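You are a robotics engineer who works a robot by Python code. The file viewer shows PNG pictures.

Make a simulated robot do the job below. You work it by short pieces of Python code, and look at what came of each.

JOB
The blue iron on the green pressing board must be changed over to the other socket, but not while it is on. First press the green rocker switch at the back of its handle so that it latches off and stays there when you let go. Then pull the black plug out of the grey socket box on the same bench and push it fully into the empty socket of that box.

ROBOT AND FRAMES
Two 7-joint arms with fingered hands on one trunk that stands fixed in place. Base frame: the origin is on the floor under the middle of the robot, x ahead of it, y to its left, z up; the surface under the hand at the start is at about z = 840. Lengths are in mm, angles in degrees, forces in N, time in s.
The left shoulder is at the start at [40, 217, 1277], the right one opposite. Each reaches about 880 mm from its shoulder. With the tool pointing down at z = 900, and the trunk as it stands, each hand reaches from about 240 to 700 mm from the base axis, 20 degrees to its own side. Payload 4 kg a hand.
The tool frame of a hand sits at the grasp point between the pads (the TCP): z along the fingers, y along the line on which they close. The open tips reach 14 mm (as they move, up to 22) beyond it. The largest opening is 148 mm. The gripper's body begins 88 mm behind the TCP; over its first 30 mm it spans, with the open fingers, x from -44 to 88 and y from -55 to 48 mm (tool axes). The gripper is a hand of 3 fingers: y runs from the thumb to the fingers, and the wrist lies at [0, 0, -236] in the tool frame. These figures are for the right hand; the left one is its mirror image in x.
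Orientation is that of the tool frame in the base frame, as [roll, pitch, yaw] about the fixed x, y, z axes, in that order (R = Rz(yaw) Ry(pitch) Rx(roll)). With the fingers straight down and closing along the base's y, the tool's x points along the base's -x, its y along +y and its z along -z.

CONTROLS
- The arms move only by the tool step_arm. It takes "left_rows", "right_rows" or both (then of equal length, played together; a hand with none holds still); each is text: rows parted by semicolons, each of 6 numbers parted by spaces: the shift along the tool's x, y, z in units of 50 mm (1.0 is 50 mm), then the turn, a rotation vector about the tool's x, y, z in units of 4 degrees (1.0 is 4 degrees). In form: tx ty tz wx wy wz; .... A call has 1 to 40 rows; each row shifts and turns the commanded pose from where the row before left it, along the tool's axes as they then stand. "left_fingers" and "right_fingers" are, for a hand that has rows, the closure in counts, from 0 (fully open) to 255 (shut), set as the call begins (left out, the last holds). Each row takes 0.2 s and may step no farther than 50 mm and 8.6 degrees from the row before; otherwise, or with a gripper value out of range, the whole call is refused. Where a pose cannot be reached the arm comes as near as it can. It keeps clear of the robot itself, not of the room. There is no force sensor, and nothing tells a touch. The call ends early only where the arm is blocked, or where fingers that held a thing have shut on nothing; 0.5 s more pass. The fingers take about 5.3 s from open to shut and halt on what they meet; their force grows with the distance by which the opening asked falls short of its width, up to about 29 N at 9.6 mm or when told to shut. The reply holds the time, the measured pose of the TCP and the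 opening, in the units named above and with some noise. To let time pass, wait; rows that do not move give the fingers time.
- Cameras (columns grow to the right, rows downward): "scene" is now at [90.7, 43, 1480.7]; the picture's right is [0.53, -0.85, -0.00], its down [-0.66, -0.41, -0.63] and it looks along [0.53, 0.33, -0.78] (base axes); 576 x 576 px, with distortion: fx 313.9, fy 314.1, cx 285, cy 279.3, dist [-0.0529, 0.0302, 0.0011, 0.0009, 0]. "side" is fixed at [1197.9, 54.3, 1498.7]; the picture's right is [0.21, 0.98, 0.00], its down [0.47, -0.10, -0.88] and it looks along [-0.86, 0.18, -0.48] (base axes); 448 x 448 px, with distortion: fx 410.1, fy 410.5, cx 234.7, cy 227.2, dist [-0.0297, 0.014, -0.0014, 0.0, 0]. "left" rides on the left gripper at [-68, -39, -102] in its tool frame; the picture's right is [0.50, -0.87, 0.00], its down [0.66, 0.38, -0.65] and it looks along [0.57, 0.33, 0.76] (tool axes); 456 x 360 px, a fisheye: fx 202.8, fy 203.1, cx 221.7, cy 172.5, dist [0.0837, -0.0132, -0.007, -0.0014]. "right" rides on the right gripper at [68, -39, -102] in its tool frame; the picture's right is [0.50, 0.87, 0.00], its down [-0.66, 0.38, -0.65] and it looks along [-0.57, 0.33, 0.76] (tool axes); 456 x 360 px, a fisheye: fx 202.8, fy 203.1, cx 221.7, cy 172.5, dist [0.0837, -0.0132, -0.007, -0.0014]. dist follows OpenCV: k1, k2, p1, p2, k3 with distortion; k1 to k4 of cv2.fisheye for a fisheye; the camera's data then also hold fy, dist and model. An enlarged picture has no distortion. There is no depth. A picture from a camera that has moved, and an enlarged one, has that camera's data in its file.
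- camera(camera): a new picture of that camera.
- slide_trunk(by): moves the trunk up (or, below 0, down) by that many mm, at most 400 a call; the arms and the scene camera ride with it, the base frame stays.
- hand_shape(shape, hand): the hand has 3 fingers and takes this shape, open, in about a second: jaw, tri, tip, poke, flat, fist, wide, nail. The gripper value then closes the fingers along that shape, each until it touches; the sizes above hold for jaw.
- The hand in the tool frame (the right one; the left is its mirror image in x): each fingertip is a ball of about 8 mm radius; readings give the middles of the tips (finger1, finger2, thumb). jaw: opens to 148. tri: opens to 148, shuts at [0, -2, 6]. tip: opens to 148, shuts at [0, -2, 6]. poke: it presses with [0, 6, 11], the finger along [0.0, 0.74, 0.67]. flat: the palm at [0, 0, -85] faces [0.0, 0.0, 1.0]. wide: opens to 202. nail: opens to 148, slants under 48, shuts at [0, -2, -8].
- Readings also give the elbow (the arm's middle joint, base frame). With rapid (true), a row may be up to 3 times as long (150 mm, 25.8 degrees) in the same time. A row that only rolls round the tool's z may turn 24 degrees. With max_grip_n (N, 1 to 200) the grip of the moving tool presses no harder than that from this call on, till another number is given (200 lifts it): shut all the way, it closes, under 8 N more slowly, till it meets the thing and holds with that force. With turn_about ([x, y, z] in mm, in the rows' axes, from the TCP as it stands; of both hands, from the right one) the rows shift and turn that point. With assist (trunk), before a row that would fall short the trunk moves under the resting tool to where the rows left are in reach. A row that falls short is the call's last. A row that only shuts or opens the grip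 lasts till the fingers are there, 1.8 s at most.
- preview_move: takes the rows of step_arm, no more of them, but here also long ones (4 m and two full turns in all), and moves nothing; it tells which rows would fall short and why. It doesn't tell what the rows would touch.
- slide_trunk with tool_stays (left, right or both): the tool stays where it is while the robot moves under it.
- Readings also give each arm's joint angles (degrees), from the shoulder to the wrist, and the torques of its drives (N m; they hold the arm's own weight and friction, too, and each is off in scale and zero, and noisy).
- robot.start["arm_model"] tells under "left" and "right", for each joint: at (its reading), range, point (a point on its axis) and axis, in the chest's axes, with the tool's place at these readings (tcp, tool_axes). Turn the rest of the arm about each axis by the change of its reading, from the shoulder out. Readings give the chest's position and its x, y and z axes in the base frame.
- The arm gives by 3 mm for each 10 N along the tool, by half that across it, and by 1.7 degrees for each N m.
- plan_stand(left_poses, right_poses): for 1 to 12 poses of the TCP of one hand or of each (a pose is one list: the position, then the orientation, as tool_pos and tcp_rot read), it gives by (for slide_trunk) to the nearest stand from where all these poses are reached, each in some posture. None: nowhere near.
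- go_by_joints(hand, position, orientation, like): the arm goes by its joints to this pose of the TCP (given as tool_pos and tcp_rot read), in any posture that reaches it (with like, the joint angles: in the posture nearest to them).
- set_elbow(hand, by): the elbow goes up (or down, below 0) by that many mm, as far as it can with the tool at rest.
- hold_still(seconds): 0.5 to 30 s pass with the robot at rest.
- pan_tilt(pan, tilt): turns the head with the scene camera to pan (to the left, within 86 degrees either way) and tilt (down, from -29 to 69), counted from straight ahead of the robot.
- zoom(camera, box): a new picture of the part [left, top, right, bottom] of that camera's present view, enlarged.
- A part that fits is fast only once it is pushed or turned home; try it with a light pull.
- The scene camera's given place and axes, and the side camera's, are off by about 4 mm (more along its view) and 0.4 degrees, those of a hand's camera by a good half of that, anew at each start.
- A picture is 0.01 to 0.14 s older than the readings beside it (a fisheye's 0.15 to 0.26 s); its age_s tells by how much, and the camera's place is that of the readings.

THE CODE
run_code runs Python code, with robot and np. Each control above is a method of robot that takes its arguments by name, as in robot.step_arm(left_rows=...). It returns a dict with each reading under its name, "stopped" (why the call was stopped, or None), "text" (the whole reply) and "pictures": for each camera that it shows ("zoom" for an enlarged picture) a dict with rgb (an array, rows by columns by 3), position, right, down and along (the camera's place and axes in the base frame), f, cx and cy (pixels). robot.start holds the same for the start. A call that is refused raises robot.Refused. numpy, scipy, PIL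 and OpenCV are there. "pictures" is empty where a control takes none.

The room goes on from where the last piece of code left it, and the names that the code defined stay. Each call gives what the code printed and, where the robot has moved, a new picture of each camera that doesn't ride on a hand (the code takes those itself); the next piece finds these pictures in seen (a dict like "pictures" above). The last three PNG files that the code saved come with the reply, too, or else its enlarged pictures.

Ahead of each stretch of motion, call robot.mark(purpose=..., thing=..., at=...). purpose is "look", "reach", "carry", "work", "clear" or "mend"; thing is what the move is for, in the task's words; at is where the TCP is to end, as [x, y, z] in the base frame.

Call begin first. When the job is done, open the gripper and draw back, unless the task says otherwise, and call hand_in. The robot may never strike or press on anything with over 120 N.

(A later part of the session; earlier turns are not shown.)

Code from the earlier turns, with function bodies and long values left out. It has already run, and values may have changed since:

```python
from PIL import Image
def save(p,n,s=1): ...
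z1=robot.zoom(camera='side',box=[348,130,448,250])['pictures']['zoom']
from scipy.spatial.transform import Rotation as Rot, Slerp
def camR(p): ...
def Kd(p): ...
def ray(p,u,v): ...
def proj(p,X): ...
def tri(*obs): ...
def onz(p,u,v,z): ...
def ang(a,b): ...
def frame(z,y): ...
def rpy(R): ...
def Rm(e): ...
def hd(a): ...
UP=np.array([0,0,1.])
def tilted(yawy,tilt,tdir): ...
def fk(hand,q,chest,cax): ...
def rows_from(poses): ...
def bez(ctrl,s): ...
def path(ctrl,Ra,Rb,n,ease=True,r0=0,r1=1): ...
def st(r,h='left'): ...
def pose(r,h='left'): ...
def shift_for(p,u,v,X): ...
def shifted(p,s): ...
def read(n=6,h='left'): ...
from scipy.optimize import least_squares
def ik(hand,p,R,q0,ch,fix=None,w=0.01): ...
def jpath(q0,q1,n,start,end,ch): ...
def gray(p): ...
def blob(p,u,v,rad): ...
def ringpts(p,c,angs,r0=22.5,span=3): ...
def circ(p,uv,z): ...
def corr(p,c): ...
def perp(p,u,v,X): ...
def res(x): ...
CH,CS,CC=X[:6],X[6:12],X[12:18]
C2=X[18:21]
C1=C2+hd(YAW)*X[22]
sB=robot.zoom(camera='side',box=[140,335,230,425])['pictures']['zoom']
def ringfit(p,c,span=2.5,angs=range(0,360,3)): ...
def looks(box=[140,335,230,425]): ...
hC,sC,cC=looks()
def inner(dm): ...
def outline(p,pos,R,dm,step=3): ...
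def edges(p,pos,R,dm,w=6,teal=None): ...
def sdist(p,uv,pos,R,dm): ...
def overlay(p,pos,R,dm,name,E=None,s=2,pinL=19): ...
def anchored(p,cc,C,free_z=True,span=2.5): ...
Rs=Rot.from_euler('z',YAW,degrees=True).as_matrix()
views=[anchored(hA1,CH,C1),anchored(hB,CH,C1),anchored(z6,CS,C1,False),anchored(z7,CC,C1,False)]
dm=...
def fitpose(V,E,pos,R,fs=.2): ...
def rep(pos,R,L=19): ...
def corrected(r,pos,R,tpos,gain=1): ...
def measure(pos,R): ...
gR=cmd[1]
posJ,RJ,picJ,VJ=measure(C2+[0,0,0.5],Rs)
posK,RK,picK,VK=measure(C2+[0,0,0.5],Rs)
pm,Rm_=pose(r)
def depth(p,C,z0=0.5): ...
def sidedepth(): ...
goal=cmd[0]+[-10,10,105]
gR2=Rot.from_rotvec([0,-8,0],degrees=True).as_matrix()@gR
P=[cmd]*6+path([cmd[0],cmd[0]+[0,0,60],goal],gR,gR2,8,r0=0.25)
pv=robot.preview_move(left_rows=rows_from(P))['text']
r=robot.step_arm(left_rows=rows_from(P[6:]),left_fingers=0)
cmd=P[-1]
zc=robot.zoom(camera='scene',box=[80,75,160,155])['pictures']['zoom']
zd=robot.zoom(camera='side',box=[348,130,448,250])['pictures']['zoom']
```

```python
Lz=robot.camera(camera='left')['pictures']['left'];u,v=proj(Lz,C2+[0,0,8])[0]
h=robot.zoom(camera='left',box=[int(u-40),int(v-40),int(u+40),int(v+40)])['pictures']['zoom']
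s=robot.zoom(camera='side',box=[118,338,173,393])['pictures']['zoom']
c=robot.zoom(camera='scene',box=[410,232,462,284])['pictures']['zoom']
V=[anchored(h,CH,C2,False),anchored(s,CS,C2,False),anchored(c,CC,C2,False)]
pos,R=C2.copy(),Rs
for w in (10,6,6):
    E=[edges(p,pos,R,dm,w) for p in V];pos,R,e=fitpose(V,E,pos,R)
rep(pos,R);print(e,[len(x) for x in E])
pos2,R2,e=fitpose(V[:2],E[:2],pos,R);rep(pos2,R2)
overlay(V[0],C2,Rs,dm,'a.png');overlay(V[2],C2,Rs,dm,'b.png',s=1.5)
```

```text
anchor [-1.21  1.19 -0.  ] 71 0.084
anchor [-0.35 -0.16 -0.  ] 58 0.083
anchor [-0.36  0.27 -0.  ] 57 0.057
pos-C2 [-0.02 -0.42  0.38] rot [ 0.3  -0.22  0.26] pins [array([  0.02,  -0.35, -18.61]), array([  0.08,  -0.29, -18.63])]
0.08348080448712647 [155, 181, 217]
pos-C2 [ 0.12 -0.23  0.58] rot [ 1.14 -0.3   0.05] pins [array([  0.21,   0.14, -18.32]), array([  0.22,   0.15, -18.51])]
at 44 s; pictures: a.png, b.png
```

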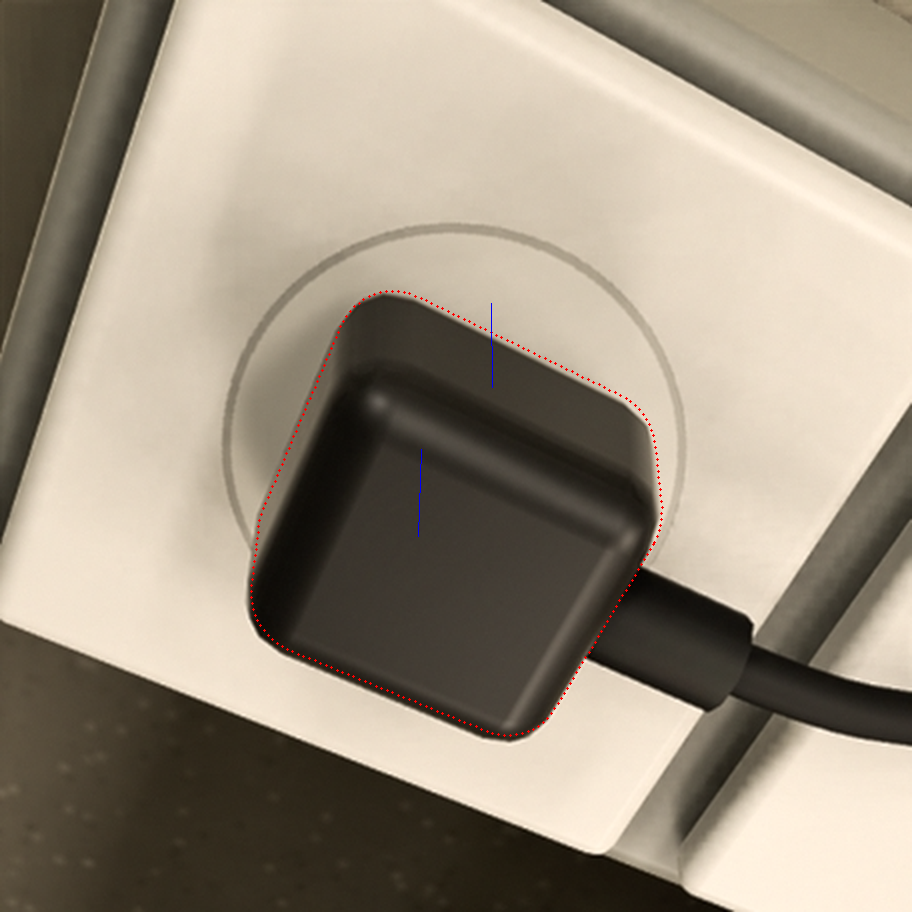

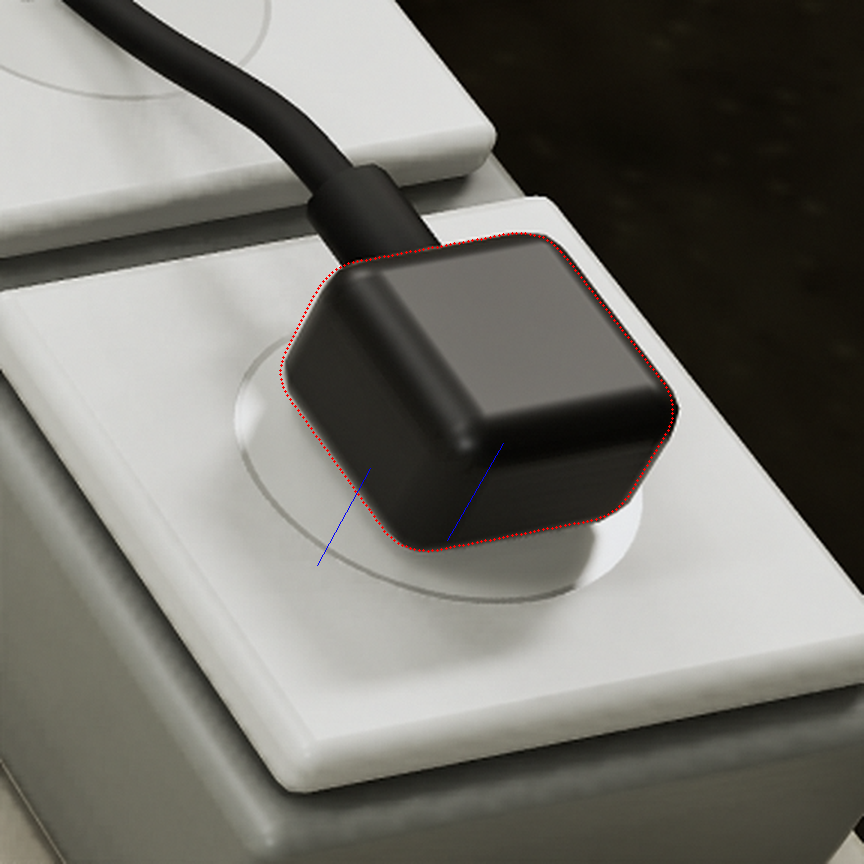

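Request:
hand_in()

```text
Handed in.
```

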